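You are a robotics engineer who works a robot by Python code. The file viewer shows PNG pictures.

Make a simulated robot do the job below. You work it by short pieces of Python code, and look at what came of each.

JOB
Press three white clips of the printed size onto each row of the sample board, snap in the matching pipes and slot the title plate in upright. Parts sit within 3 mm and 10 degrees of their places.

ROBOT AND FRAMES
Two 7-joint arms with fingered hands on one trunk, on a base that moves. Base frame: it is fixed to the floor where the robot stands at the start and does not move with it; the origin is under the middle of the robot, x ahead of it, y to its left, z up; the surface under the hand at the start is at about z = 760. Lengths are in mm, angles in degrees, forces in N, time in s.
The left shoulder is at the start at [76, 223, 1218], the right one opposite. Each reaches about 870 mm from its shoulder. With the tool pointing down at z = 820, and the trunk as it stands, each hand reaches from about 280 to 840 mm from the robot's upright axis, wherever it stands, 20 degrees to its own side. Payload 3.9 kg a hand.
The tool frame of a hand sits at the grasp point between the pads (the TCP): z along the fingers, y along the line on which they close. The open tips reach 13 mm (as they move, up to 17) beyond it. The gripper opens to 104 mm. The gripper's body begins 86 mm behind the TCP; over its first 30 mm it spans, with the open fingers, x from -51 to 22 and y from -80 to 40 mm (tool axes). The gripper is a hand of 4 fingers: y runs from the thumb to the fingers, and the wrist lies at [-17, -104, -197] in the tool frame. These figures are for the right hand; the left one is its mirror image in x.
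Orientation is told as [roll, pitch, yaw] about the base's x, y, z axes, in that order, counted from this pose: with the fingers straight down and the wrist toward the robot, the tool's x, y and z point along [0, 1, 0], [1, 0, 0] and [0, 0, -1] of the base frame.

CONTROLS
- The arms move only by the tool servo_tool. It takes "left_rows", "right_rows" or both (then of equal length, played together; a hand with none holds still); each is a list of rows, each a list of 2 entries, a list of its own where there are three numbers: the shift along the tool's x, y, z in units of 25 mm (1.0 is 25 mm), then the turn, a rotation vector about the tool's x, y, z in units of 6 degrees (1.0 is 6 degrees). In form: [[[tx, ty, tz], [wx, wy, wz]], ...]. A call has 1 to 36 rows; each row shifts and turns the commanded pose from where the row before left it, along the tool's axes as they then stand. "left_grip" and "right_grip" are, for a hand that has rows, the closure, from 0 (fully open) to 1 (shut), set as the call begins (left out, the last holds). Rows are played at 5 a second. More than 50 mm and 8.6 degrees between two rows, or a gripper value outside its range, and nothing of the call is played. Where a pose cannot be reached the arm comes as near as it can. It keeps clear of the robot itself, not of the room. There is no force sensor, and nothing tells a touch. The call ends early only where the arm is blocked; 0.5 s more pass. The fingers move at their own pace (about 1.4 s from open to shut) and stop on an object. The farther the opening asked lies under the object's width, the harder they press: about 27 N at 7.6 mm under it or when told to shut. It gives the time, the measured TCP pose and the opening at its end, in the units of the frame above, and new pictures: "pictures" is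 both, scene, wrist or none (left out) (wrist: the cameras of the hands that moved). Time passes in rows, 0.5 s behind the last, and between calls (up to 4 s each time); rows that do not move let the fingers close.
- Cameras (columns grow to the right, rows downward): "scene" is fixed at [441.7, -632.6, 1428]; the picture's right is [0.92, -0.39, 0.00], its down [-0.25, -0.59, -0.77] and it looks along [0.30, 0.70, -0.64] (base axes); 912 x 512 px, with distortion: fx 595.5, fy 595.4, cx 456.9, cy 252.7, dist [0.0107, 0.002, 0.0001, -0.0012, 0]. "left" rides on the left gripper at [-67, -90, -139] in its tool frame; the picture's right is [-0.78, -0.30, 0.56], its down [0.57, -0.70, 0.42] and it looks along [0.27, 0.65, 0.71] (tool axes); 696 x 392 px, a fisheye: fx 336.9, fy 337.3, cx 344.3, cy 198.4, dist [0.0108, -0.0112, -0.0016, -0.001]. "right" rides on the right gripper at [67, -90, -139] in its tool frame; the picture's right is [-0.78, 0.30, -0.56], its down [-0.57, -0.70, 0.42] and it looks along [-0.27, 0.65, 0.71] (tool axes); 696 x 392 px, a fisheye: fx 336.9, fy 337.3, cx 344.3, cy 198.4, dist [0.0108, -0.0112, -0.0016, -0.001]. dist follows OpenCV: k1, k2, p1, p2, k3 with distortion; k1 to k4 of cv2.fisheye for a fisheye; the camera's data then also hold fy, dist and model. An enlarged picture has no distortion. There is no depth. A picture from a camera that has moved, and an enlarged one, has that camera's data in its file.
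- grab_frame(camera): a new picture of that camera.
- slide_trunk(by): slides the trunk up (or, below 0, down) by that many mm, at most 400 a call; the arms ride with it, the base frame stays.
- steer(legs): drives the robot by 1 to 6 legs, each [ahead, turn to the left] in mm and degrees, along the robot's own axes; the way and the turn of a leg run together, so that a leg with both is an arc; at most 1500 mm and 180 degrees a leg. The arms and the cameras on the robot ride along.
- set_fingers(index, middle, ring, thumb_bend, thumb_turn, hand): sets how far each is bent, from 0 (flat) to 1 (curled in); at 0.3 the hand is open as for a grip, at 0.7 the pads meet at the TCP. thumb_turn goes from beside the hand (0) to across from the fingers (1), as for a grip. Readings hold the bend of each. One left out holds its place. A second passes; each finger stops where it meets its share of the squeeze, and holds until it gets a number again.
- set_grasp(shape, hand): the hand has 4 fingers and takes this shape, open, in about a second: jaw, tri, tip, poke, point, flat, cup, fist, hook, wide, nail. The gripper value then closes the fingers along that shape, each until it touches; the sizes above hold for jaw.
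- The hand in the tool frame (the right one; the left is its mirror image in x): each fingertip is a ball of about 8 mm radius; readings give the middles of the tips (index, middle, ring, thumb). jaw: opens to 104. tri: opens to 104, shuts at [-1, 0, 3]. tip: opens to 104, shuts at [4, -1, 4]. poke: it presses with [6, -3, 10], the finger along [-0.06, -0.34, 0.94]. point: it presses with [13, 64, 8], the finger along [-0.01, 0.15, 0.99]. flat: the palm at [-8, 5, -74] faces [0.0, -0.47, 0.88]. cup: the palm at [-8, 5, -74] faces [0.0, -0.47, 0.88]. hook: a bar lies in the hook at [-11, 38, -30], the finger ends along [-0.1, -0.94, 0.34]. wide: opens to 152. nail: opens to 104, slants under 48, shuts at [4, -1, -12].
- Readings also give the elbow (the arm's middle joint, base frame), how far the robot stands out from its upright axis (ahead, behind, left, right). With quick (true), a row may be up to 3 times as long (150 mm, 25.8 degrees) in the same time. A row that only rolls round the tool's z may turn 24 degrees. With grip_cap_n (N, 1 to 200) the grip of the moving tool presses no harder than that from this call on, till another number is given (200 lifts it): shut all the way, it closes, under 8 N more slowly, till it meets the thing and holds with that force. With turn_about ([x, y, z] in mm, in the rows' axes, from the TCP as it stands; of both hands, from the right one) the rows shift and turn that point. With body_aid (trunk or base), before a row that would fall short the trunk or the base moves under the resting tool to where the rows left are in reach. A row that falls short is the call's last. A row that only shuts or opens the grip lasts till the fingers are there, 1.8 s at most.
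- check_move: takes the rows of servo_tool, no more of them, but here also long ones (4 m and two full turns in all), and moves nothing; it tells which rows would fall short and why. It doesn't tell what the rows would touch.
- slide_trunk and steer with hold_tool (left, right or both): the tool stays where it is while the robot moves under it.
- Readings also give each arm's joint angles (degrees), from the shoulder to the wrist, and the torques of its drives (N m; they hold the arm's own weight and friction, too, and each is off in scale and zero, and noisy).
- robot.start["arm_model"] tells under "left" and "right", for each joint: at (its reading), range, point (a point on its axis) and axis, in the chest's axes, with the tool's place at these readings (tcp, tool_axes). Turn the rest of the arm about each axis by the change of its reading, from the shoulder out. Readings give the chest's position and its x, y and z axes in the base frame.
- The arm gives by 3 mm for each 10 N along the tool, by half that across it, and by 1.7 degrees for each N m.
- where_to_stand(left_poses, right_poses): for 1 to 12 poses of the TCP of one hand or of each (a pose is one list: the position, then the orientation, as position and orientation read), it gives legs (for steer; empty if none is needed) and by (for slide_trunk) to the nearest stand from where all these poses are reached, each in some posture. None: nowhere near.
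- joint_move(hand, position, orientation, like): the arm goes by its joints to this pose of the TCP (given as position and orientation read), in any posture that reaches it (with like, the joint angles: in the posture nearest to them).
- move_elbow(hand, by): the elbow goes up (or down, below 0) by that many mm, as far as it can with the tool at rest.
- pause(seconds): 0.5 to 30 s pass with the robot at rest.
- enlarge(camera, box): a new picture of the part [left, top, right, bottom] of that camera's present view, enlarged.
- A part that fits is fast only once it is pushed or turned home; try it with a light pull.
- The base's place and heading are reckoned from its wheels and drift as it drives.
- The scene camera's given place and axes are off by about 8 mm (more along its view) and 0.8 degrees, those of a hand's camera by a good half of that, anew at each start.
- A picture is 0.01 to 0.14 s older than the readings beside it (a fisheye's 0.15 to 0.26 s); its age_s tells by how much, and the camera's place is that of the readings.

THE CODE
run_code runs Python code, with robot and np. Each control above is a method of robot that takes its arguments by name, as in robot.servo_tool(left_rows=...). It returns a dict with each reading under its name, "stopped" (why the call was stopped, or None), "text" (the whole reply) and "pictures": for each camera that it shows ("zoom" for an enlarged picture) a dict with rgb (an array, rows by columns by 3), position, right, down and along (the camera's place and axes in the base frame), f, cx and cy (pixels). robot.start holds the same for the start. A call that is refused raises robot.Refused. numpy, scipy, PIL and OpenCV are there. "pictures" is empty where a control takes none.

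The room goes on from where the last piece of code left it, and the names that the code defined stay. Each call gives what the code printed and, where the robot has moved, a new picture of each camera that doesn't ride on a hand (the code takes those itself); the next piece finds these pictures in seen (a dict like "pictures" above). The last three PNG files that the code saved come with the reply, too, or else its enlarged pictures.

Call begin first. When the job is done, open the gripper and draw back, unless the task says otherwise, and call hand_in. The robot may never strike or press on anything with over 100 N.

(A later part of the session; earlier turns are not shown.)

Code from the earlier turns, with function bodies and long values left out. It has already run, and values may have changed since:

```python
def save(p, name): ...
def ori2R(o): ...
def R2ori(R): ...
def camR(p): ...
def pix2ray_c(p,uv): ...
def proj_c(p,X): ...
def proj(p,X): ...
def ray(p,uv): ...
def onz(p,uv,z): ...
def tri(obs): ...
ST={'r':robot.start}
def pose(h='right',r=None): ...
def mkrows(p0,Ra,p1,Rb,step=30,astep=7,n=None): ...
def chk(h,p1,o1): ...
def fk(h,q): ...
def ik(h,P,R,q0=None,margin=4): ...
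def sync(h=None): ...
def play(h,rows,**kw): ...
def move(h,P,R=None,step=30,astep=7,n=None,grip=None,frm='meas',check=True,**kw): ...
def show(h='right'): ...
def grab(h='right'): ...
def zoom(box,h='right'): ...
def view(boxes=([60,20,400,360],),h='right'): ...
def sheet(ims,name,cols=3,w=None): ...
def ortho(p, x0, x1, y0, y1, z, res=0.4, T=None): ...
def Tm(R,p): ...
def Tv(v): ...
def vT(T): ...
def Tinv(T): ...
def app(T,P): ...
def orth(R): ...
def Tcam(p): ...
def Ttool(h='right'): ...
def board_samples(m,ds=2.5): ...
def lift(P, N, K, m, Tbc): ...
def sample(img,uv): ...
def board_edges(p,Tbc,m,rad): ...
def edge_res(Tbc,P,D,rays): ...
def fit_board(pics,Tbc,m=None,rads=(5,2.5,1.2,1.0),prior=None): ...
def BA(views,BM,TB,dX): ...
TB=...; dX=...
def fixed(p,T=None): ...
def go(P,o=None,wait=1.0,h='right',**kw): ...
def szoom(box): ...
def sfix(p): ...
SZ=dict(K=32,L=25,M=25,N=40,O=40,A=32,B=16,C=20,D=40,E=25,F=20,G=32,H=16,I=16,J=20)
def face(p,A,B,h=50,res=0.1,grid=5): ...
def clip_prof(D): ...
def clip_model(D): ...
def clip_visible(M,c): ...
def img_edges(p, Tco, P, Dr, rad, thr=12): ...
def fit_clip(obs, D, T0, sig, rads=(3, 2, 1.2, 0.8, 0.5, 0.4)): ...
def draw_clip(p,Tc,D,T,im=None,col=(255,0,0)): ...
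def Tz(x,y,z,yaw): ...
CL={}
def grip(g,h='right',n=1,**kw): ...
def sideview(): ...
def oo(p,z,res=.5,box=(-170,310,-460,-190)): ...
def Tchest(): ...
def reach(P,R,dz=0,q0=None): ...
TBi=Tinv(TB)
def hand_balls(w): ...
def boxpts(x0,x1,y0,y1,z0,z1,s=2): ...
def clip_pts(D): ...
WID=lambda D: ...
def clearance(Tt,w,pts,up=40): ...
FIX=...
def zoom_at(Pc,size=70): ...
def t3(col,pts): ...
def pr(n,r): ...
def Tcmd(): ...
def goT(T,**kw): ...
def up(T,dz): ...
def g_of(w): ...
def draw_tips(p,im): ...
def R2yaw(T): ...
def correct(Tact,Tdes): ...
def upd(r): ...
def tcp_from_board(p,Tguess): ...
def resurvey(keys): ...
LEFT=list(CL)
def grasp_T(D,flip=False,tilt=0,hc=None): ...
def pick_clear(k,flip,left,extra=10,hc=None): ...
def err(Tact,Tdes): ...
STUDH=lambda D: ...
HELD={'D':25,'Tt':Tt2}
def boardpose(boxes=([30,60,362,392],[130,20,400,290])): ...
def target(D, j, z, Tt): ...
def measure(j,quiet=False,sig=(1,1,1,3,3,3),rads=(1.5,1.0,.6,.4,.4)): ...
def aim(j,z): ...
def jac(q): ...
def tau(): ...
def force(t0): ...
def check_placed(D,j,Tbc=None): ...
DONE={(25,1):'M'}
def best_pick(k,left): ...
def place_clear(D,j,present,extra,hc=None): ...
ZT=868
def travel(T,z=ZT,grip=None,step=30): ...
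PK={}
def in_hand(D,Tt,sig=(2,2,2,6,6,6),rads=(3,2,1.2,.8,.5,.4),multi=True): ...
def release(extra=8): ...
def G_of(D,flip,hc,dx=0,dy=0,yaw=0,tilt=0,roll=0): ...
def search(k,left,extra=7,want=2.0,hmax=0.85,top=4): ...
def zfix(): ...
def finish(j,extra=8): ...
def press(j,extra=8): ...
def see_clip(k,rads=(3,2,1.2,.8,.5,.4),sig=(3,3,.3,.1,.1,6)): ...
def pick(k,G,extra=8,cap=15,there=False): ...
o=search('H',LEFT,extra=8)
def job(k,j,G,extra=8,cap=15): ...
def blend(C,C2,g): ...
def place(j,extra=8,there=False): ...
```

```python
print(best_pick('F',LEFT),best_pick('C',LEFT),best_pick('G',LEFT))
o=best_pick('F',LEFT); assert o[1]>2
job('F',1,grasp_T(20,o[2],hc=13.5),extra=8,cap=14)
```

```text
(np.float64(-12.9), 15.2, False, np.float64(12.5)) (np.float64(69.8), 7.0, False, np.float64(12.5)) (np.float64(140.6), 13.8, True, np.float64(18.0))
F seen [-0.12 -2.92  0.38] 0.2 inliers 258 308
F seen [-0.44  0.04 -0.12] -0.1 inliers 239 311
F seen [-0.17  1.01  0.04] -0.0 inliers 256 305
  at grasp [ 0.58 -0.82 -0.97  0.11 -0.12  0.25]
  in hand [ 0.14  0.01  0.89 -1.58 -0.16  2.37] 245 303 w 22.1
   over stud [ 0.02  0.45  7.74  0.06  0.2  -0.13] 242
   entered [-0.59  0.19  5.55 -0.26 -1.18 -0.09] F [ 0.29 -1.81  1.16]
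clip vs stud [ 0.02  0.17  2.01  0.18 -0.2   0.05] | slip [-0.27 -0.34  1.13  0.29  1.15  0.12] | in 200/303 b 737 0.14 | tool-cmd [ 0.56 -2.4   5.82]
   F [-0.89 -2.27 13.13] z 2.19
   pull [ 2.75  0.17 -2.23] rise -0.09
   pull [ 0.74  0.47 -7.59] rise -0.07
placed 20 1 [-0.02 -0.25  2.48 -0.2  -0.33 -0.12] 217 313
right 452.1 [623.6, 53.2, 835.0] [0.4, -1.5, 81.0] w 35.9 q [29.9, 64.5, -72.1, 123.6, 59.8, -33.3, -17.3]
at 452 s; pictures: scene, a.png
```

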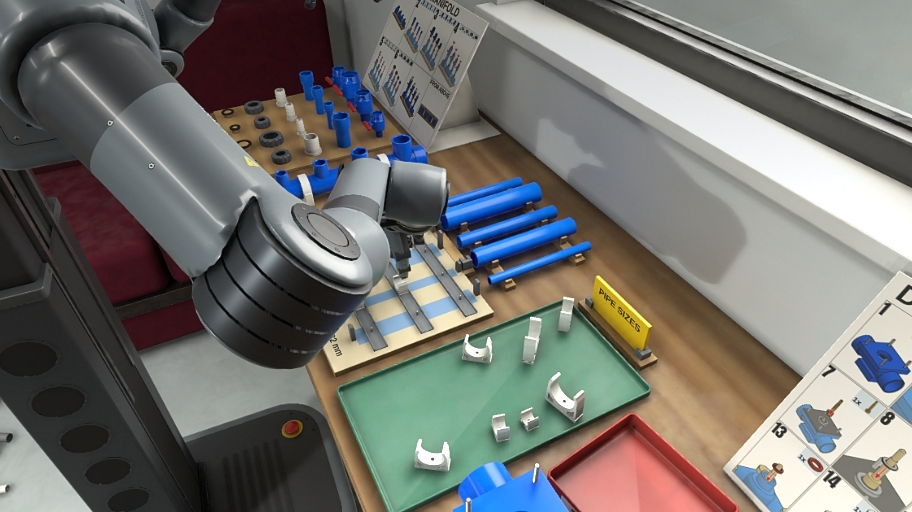

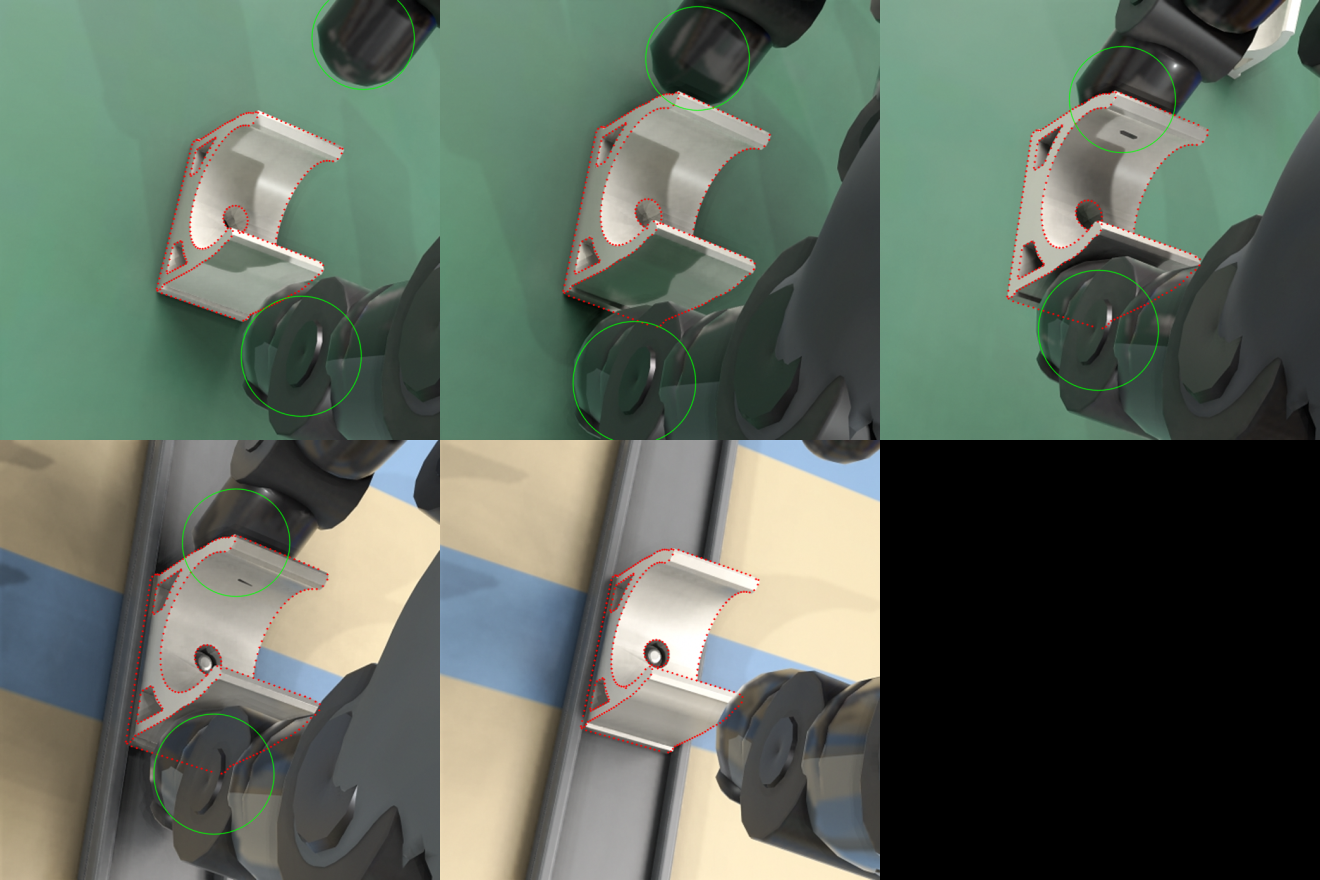

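```python
VALVE=app(TB,np.vstack([boxpts(-85,-10,-480,-422,0,60,5),boxpts(-110,5,-560,-465,0,88,6)]))
print([(k,round(clearance(CL[k]@grasp_T(SZ[k],f),WID(SZ[k])+8,VALVE),1)) for k,f in (('C',False),('B',False),('O',True),('G',False),('G',True))])
job('C',2,grasp_T(20,False,hc=13.5),extra=8,cap=14)
```

```text
[('C', np.float64(7.4)), ('B', np.float64(28.2)), ('O', np.float64(56.3)), ('G', np.float64(1.5)), ('G', np.float64(16.8))]
C seen [-0.08 -1.89  0.02] -0.2 inliers 226 306
C seen [-0.88  0.41  0.06] 0.0 inliers 195 306
  at grasp [ 1.07 -1.11 -0.78  0.17 -0.14  0.07]
C seen [0.88 1.46 0.2 ] 0.2 inliers 173 306
  at grasp [ 1.04  0.77 -1.95  0.17 -0.2   0.36]
  in hand [-0.16 -1.32  1.77 -0.85 -0.17  3.02] 254 307 w 22.8
   over stud [-0.41 -0.73 10.2   0.05  0.21 -2.46] 243
   over stud [ 0.41 -1.08 10.47 -0.15 -0.09  1.15] 251
   over stud [-0.6  -0.36  9.09 -0.11 -0.01  0.48] 242
   entered [-0.39 -0.02  2.91 -1.4  -0.01 -0.53] F [-0.49 -0.9   1.24]
clip vs stud [-0.26 -0.01  2.27 -0.12 -0.08 -0.31] | slip [-0.19 -0.33  0.93  1.19  0.02  0.26] | in 203/305 b 1094 0.14 | tool-cmd [ 0.24 -2.05  4.64]
   F [-3.58 -4.95 14.52] z 1.98
   pull [-0.55 -0.97 -7.2 ] rise -0.06
placed 20 2 [-0.28 -0.36  2.8  -0.21 -0.18 -0.4 ] 224 312
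right 484.5 [699.1, 61.8, 837.8] [0.1, 0.0, 81.7] w 31.7 q [41.0, 57.3, -73.1, 110.5, 73.8, -36.4, -25.9]
at 485 s; pictures: scene, a.png
```

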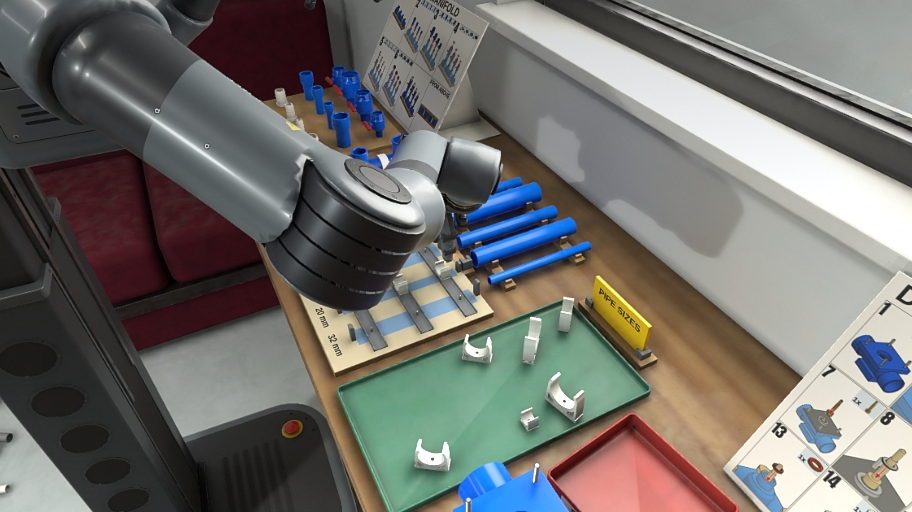

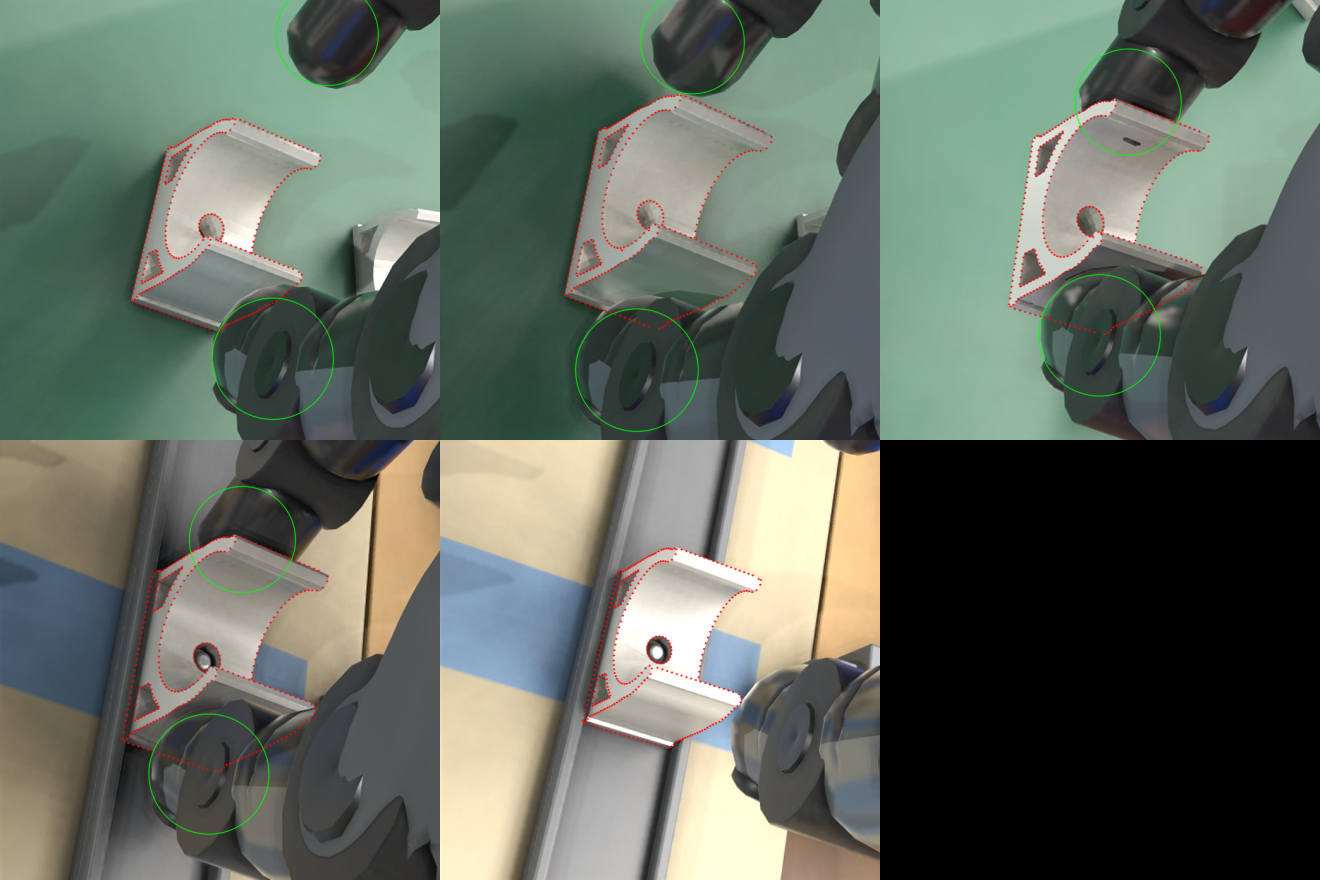

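```python
print(best_pick('O',LEFT))
job('O',1,grasp_T(40,True,hc=24),extra=10)
```

```text
(np.float64(101.7), 6.8, True, np.float64(24.0))
O seen [-0.07 -0.31  0.5 ] -0.1 inliers 328 402
O seen [ 0.91 -0.96 -0.01] -0.1 inliers 339 404
O seen [-0.35 -1.35 -0.38] -0.2 inliers 294 401
  at grasp [-1.59 -1.22 -1.13  0.01 -0.07 -0.2 ]
O seen [-0.7   0.14 -0.11] 0.2 inliers 246 402
  at grasp [-0.01  0.5  -1.88 -0.05  0.01  0.16]
  in hand [0.34 2.7  2.24 0.19 0.35 0.85] 299 403 w 41.8
   over stud [ 1.4  -0.27 11.82 -0.64 -0.53  1.65] 314
   over stud [ 0.08 -0.32 12.49  0.22  0.06 -0.35] 314
   entered [ 0.07 -0.31  8.21  0.2   1.96  0.9 ] F [-0.33  1.48 -1.53]
clip vs stud [-0.03  0.11  2.33 -0.04 -0.11  0.27] | slip [-0.08  0.53  0.83  0.19  1.95 -0.7 ] | in 243/402 b 600 0.18 | tool-cmd [-0.75 -2.35  6.11]
   F [-3.92 -4.07 14.63] z 2.41
   pull [-2.31  1.17 -6.48] rise -0.07
placed 40 1 [-0.01 -0.11  2.48 -0.27  0.04  0.18] 262 405
right 518.4 [621.7, 125.8, 846.8] [0.2, -0.6, 86.0] w 63.3 q [37.0, 53.4, -76.5, 120.7, 55.0, -39.3, -11.2]
at 518 s; pictures: scene, a.png
```

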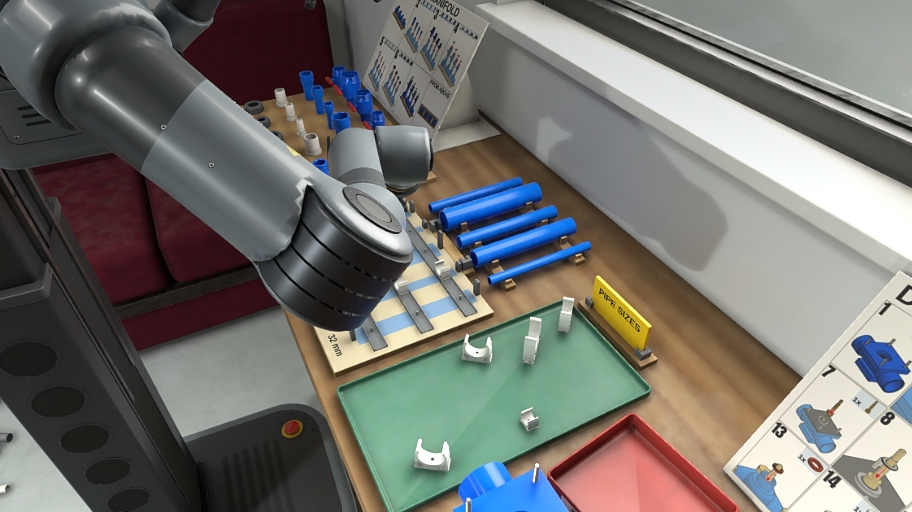

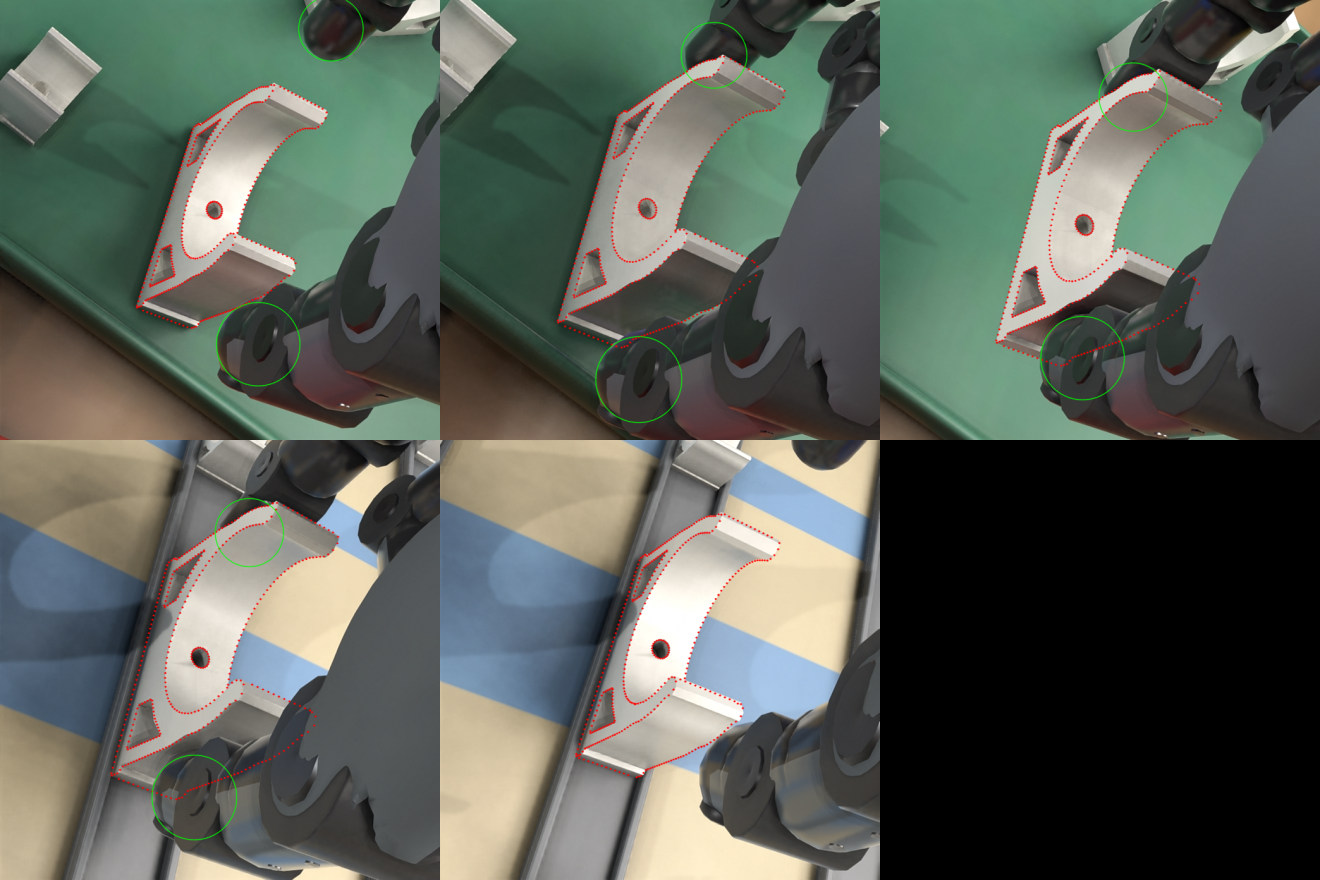

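```python
print(pick_clear('B',False,LEFT,7,13))
job('B',2,grasp_T(16,False,hc=13),extra=7,cap=12)
```

```text
(np.float64(81.5), 3.4)
B seen [-0.44 -1.85  0.2 ] -0.1 inliers 207 285
B seen [-0.15  0.34 -0.02] 0.1 inliers 163 283
  at grasp [-0.13  1.1  -0.93 -0.15 -0.2   0.3 ]
  in hand [-0.2  -1.89  1.12 -0.59 -0.17  4.61] 242 285 w 12.1
   over stud [-0.29 -1.07  8.86 -0.13 -0.26 -0.14] 215
   over stud [-0.95  0.02  7.44  0.13  0.19 -0.16] 226
   over stud [-0.22  0.37  8.35  0.04  0.04  1.77] 232
   entered [-0.16 -0.2   4.44 -0.03  4.47  1.46] F [-0.77 -0.53 -0.1 ]
clip vs stud [-0.24  0.09  2.2  -0.    0.04  1.3 ] | slip [ 0.46 -0.62  1.06 -0.18 -4.3  -0.21] | in 195/282 b 574 0.34 | tool-cmd [-1.98 -1.53  4.87]
   F [-3.36 -2.55 11.03] z 2.04
   pull [-2.93  0.16 -1.94] rise -0.07
   pull [-3.4   1.75 -4.9 ] rise -0.07
placed 16 2 [-0.24 -0.2   2.67 -0.03 -0.18  1.18] 211 292
right 550.5 [691.7, 197.3, 835.0] [0.6, -1.5, 80.2] w 29.1 q [46.5, 38.2, -79.0, 102.9, 56.5, -37.3, -4.1]
at 550 s; pictures: scene, a.png
```

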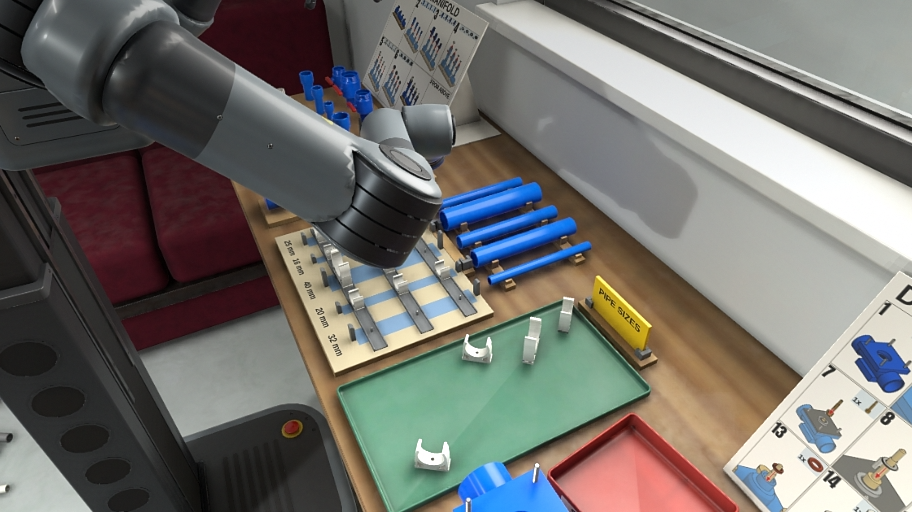

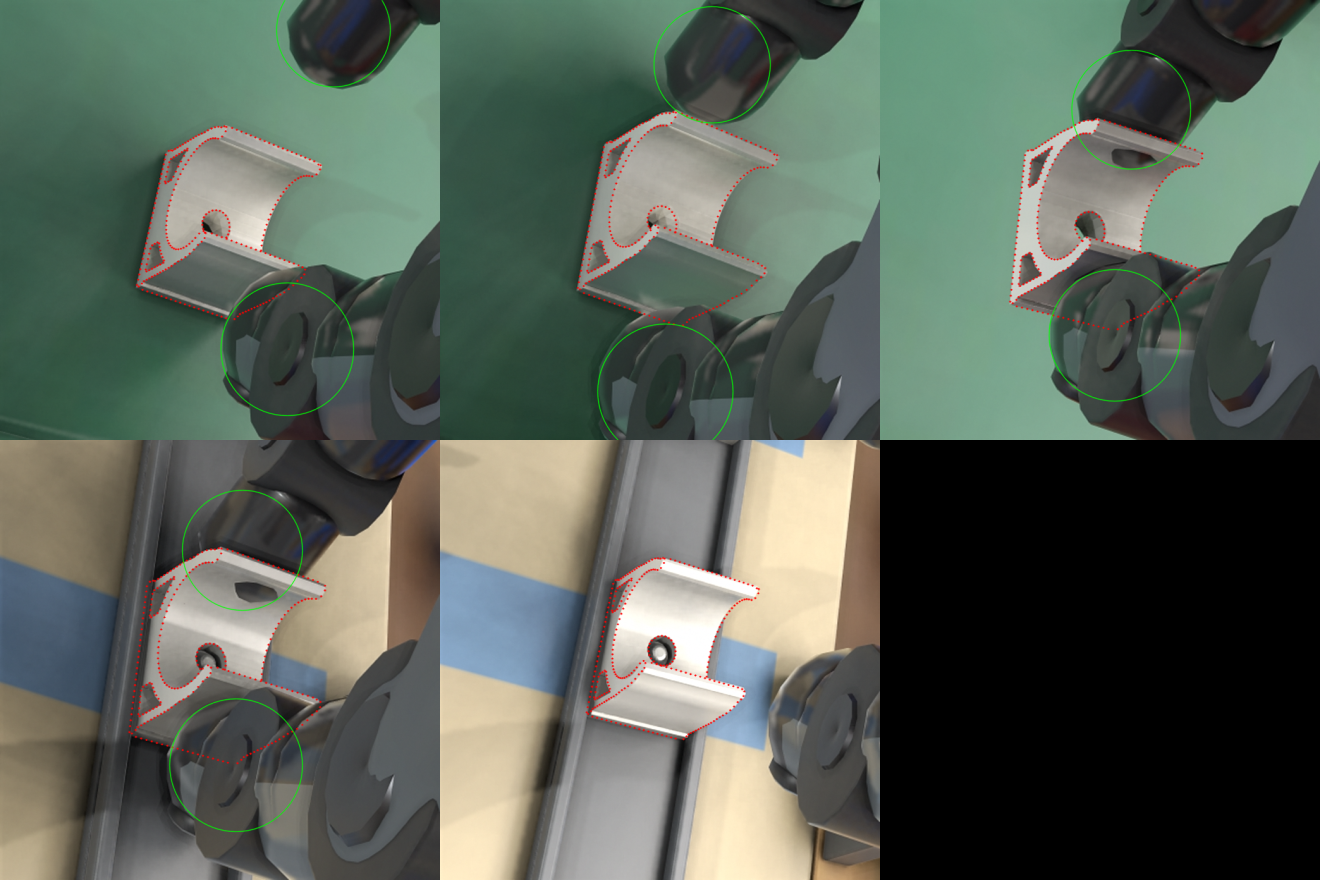

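```python
job('N',2,grasp_T(40,False,hc=24),extra=10)
for k in LEFT: print(k,best_pick(k,LEFT),[float(x) for x in search(k,LEFT,extra=8,want=3)[0]])
```

```text
N seen [ 0.05 -1.06 -0.08] 0.1 inliers 307 405
N seen [ 0.17 -0.77  0.57] 0.2 inliers 278 405
N seen [ 0.81 -0.17  0.17] 0.2 inliers 249 403
  at grasp [ 0.13 -0.36 -0.54 -0.09 -0.05  0.18]
  in hand [-0.07 -0.96  2.05  0.04 -0.61  1.68] 297 404 w 44.0
   over stud [-0.31  0.17 13.2   0.06  0.03  1.55] 314
   entered [-0.74  0.17  8.05 -0.12 -0.11  0.67] F [ 0.13 -0.69 -0.41]
clip vs stud [-0.25  0.03  2.43 -0.08 -0.15  0.71] | slip [-0.06 -0.57  1.03 -0.04  0.31 -0.  ] | in 237/404 b 921 0.18 | tool-cmd [ 0.93 -2.08  5.66]
   F [ 0.65 -2.5  11.17] z 2.19
   pull [ 0.08 -0.06 -2.3 ] rise -0.07
   pull [-0.4  -0.12 -4.53] rise -0.03
placed 40 2 [-0.13 -0.16  2.59 -0.26  0.    0.58] 250 406
right 581.2 [694.3, 132.4, 844.9] [0.6, 0.3, 85.9] w 58.6 q [48.8, 48.5, -78.7, 107.7, 71.8, -37.8, -20.1]
A (np.float64(-42.6), 3.7, False, np.float64(18.0)) [0.0, 3.7, 0.0, 18.0, 0.0, 0.0, 0.0, 0.0, 0.0]
G (np.float64(140.6), 13.8, True, np.float64(18.0)) [0.0, 13.8, 1.0, 18.0, 0.0, 0.0, 0.0, 0.0, 0.0]
K (np.float64(42.8), 0.3, False, np.float64(25.0)) [0.8, 5.6, 0.0, 18.0, 0.0, 0.0, 0.0, 0.0, 10.0]
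at 581 s; pictures: scene, a.png
```

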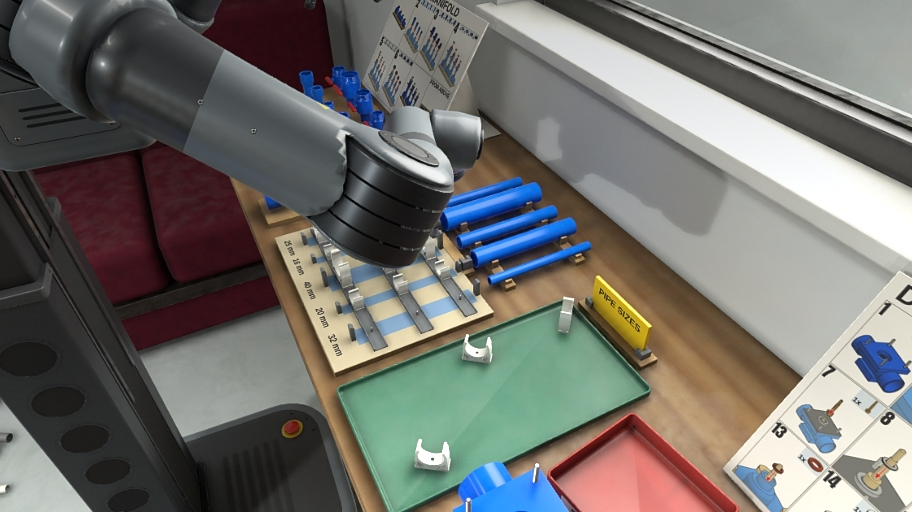

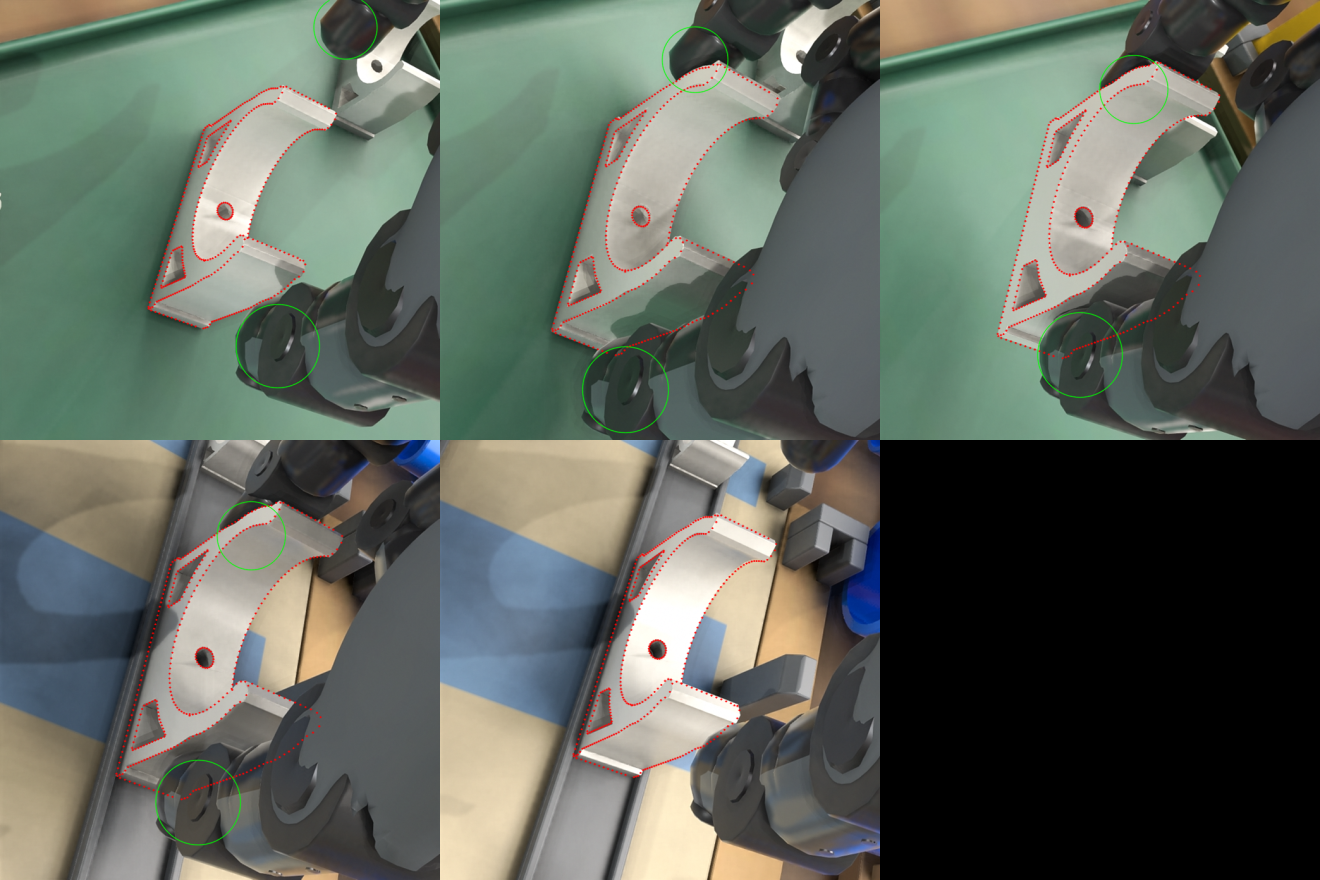

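```python
goT(up(Tcmd(),30),wait=0)
print(ST['r']['right_elbow']); r=upd(robot.move_elbow(hand='right',by=-70)); print(r['right_elbow']); show()
G=G_of(32,False,21,0,0,0,-8,5); print(clearance(CL['K']@G,WID(32)+8,FIX))
job('K',2,G,extra=8)
```

```text
[535.7, -257.8, 1180.1]
[495.7, -249.5, 1115.1]
right 582.8 [694.0, 133.7, 871.8] [0.6, 0.2, 85.9] w 58.6 q [34.2, 43.3, -59.0, 110.4, 65.9, -54.1, -24.5]
6.639915647866895
K seen [3.44 0.37 0.64] 0.2 inliers 265 378
K seen [-0.85  0.62 -0.06] -0.0 inliers 263 379
K seen [-0.69  0.99 -0.01] 0.1 inliers 279 382
  at grasp [-0.17 -1.16  1.45  0.07 -0.08 -0.09]
K seen [0.16 1.59 0.06] 0.3 inliers 266 381
  at grasp [ 0.62 -0.08  0.1   0.01 -0.04  0.05]
  in hand [-0.5   0.25  1.    0.88 -0.03  1.01] 298 383 w 33.6
   over stud [-0.15 -0.09 12.47 -0.35 -0.25  0.72] 293
   entered [-0.27  0.08  5.27 -0.53  1.19  0.79] F [-0.57 -2.29  0.8 ]
clip vs stud [-0.24 -0.    2.36  0.22 -0.3   0.39] | slip [ 0.08 -0.55  1.13  0.67 -1.18 -0.46] | in 244/384 b 908 0.11 | tool-cmd [ 0.22 -1.54  5.13]
   F [-2.09 -4.74 14.91] z 2.16
   pull [-2.42 -2.41 -5.68] rise -0.07
placed 32 2 [-0.26 -0.4   2.71 -0.08 -0.14  0.3 ] 279 380
right 612.1 [705.2, -3.0, 843.1] [-7.4, -5.1, 85.3] w 49.2 q [20.3, 61.2, -49.8, 113.0, 80.8, -40.7, -50.9]
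at 612 s; pictures: scene, a.png
```

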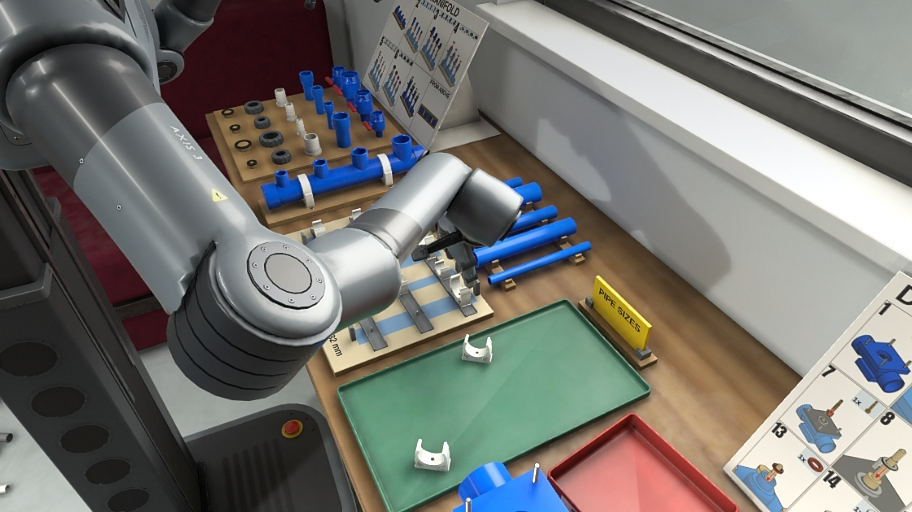

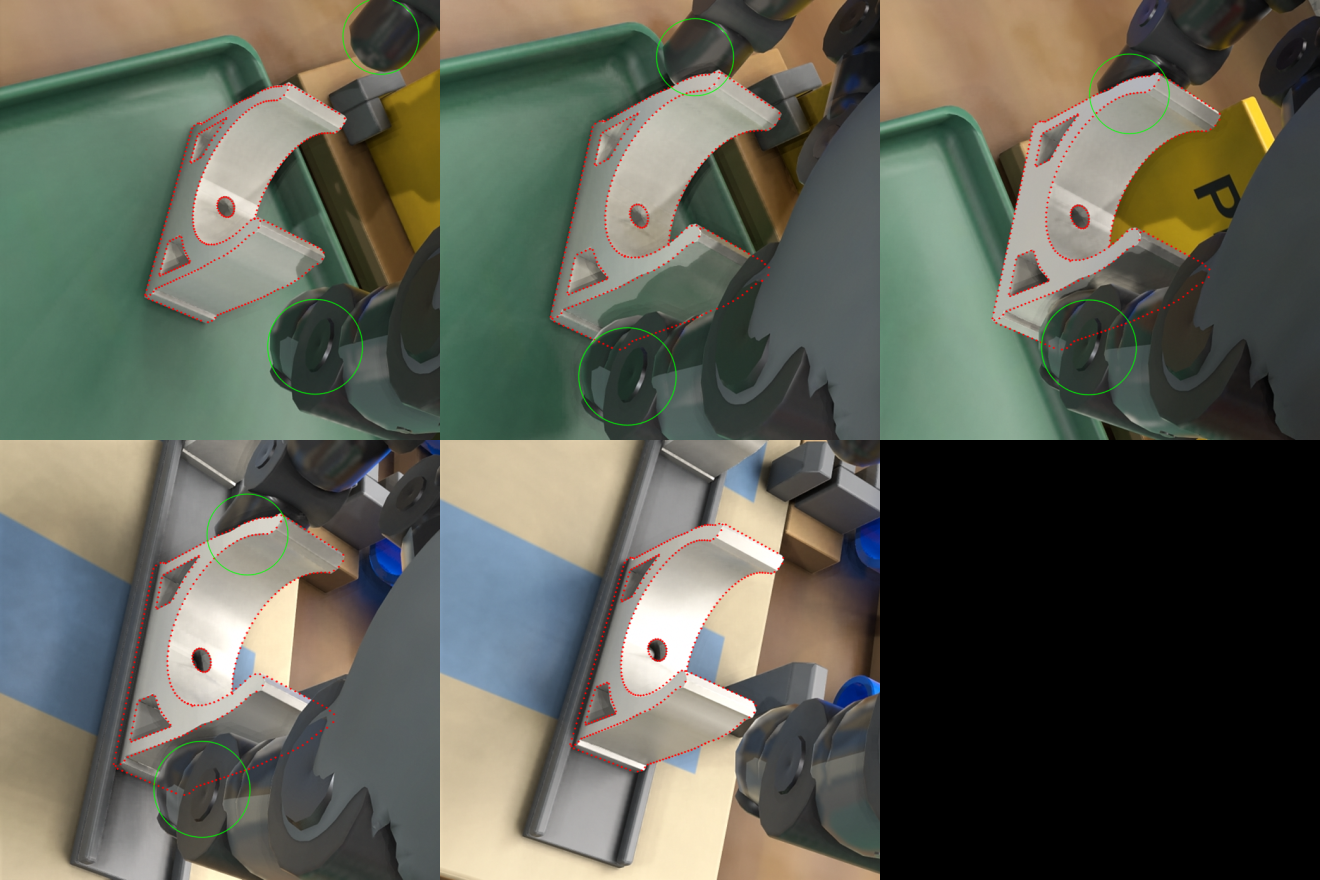

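```python
print(pick_clear('A',True,LEFT,8,20))
job('A',1,grasp_T(32,True,hc=20),extra=8)
```

```text
(np.float64(137.4), 6.5)
A seen [-1.6  -1.88  0.51] -0.1 inliers 314 383
A seen [2.01 1.83 0.13] 0.0 inliers 303 378
  at grasp [-2.53  1.5   0.71 -0.08 -0.08  0.13]
A seen [1.84 0.46 0.04] -0.1 inliers 298 378
  at grasp [-0.2  -0.89  1.23 -0.04 -0.24 -0.42]
  in hand [-0.41  0.54  0.8  -0.2   0.14  2.23] 301 379 w 34.2
   over stud [ 1.11  0.41 12.93 -0.13 -0.27 -0.4 ] 296
   over stud [-0.43 -0.05 11.9   0.02  0.   -0.03] 301
   entered [-0.12 -0.5   5.99 -0.03 -0.28  0.98] F [-0.35  0.21  0.8 ]
clip vs stud [-0.1  -0.05  2.27 -0.04 -0.16  1.  ] | slip [ 0.18  0.05  0.97  0.03 -0.28 -0.  ] | in 236/379 b 706 0.13 | tool-cmd [-0.08 -0.43  5.01]
   F [-1.52 -0.84 11.27] z 2.11
   pull [-0.19  0.92 -4.45] rise -0.07
placed 32 1 [-0.   -0.23  2.38 -0.19 -0.11  0.95] 271 384
right 642.3 [631.9, -9.2, 838.6] [-0.2, -0.1, 84.9] w 48.3 q [17.3, 67.4, -53.7, 122.8, 75.1, -42.7, -39.7]
at 642 s; pictures: scene, a.png
```

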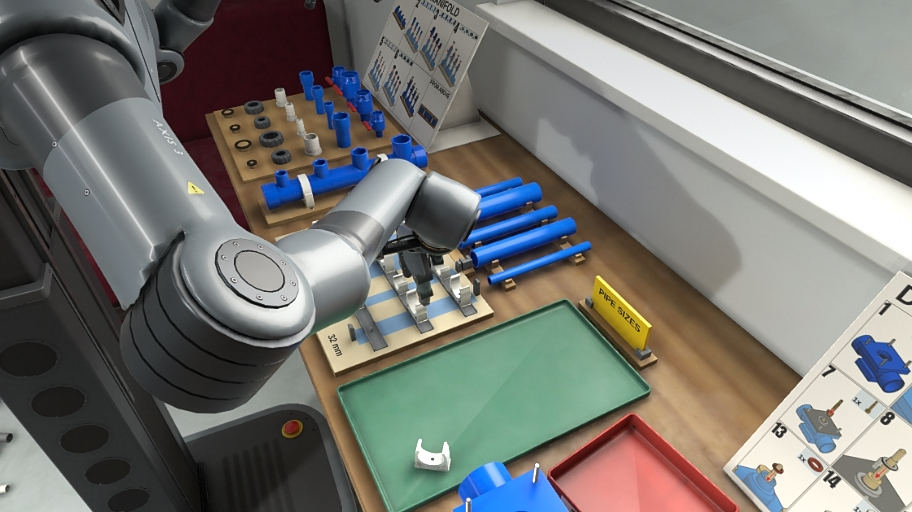

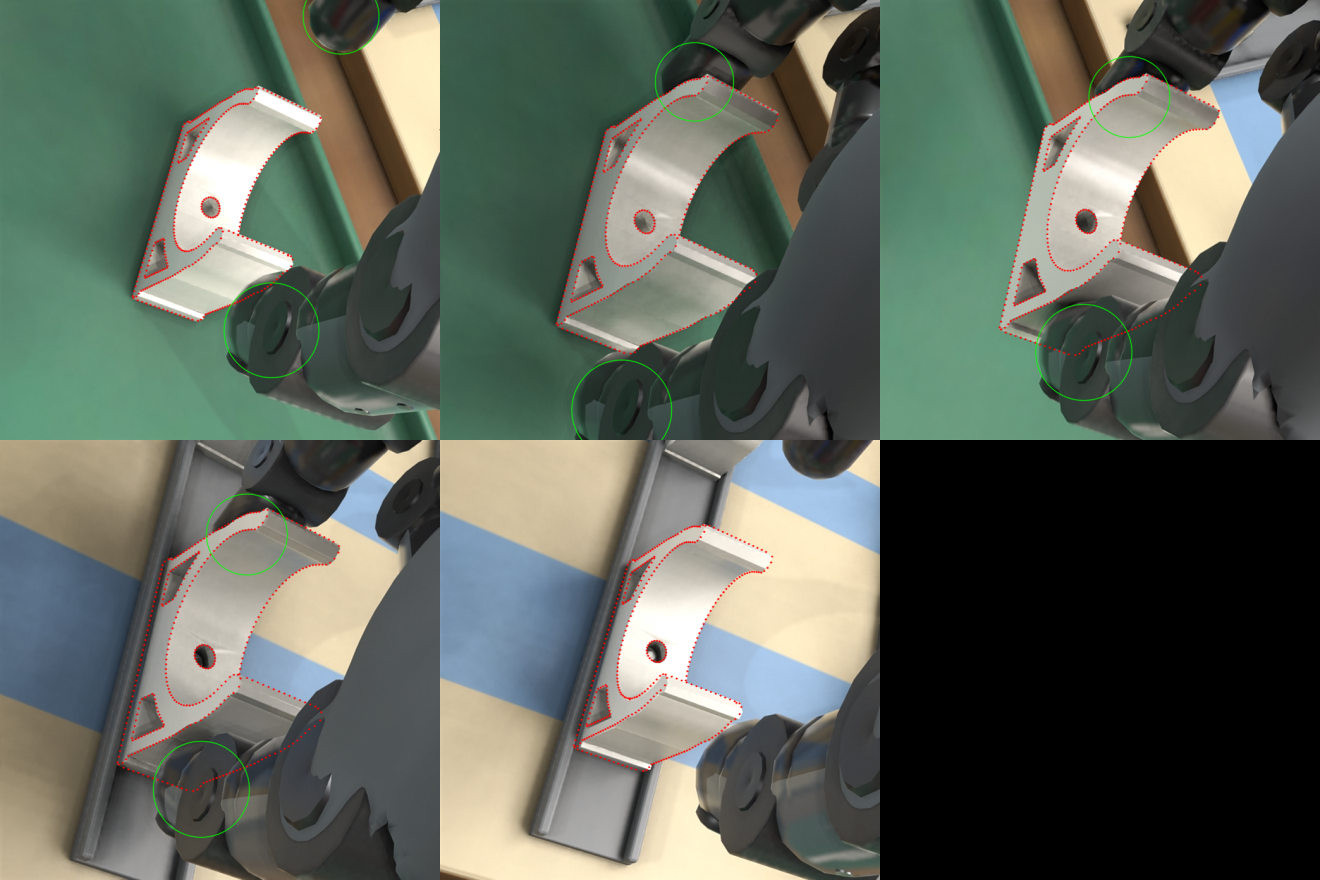

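```python
job('G',0,grasp_T(32,True,hc=20),extra=8); print(LEFT,DONE)
```

```text
G seen [-0.25 -2.27  0.6 ] 0.0 inliers 301 383
G seen [ 0.87  2.07 -0.17] -0.3 inliers 309 379
  at grasp [ 1.6   0.52  0.59  0.06 -0.03 -0.05]
G seen [0.8  1.76 0.  ] -0.2 inliers 300 379
  at grasp [-1.29 -0.11 -1.    0.03 -0.07  0.03]
  in hand [ 0.1   2.35  1.36 -0.2   0.25  1.48] 317 380 w 32.0
   over stud [ 0.64  0.67 11.67 -0.01 -0.19  0.21] 297
   over stud [ 0.27 -0.43 12.51 -0.01 -0.2   0.2 ] 291
   entered [ 0.17  0.25  5.46 -0.    0.08 -0.94] F [ 0.93  0.69 -1.01]
clip vs stud [ 0.25  0.11  2.01  0.02 -0.12 -0.76] | slip [ 0.    1.27  1.24 -0.05  0.11  0.2 ] | in 253/379 b 240 0.18 | tool-cmd [0.15 0.24 4.36]
   F [-1.61 -3.03 13.67] z 2.39
   pull [-2.33  0.61 -8.65] rise -0.11
placed 32 0 [ 0.19 -0.18  2.29 -0.09 -0.08 -0.87] 281 384
right 674.0 [557.9, -14.9, 841.3] [0.0, 0.1, 84.2] w 49.4 q [8.0, 76.1, -56.1, 134.4, 63.7, -35.5, -32.0]
[] {(25, 1): 'M', (25, 0): 'E', (25, 2): 'L', (20, 0): 'J', (16, 0): 'I', (16, 1): 'H', (40, 0): 'D', (20, 1): 'F', (20, 2): 'C', (40, 1): 'O', (16, 2): 'B', (40, 2): 'N', (32, 2): 'K', (32, 1): 'A', (32, 0): 'G'}
at 674 s; pictures: scene, a.png
```

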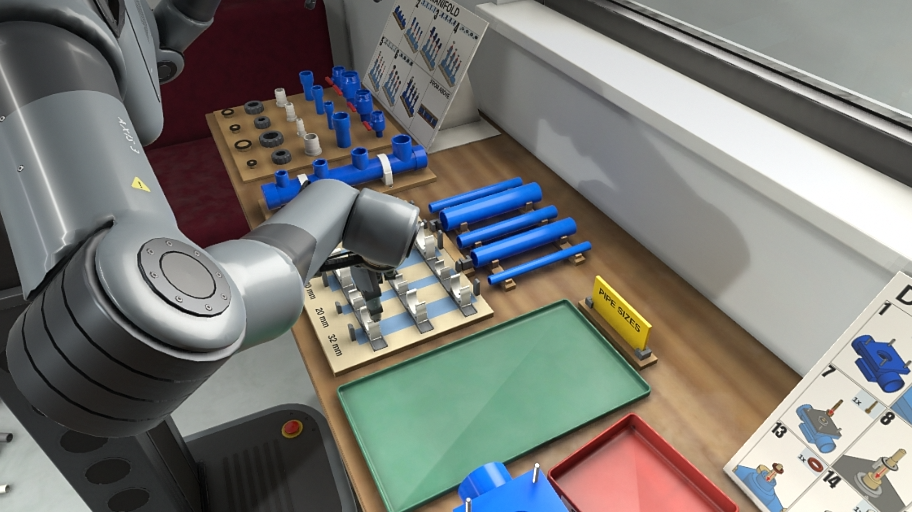

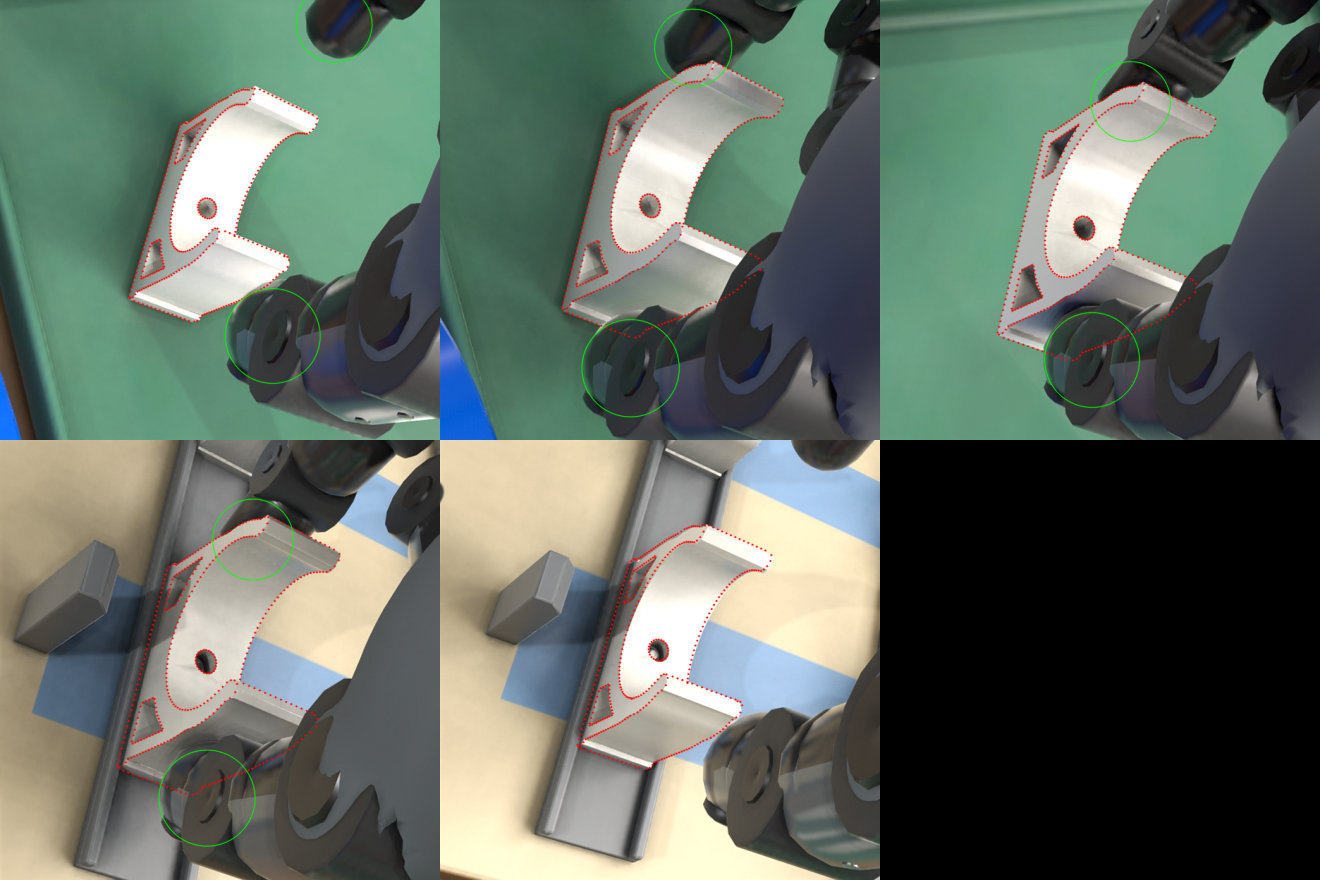

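```python
go([680,0,1010],[0,0,70],wait=0)
r=upd(robot.slide_trunk(by=-90)); upd(robot.pause(seconds=.5)); sync(); show(); print(r['right_elbow'])
PV=[]
go([800,150,920],[0,0,50]); Tbc,n,e,ps=boardpose(); print(n,e,vT(Tinv(TBi@Tcam(ps[0])@dX)@Tbc)); PV.append((zoom([130,40,430,340]),Tbc))
go([880,120,930],[0,0,84]); Tbc,n,e,ps=boardpose(); print(n,e,vT(Tinv(TBi@Tcam(ps[0])@dX)@Tbc)); PV.append((zoom([130,60,460,390]),Tbc))
go([700,-150,960],[0,0,30]); sp=szoom([410,160,610,310]); sb=szoom([270,190,510,380])
sheet([PV[0][0],PV[1][0]],'a.png',2); sheet([sp,sb],'b.png',2)
```

```text
right 678.6 [683.0, 0.0, 916.4] [0.2, 0.1, 69.8] w 49.4 q [26.9, 78.0, -39.8, 135.4, 80.7, -50.5, -11.2]
[421.2, -357.8, 1146.6]
431 0.20127019161220172 [-0.18 -0.1   0.23  0.01 -0.1   0.03]
479 0.1094707348153201 [-1.05  0.09 -1.14  0.15  0.1   0.09]
at 687 s; pictures: scene, a.png, b.png
```

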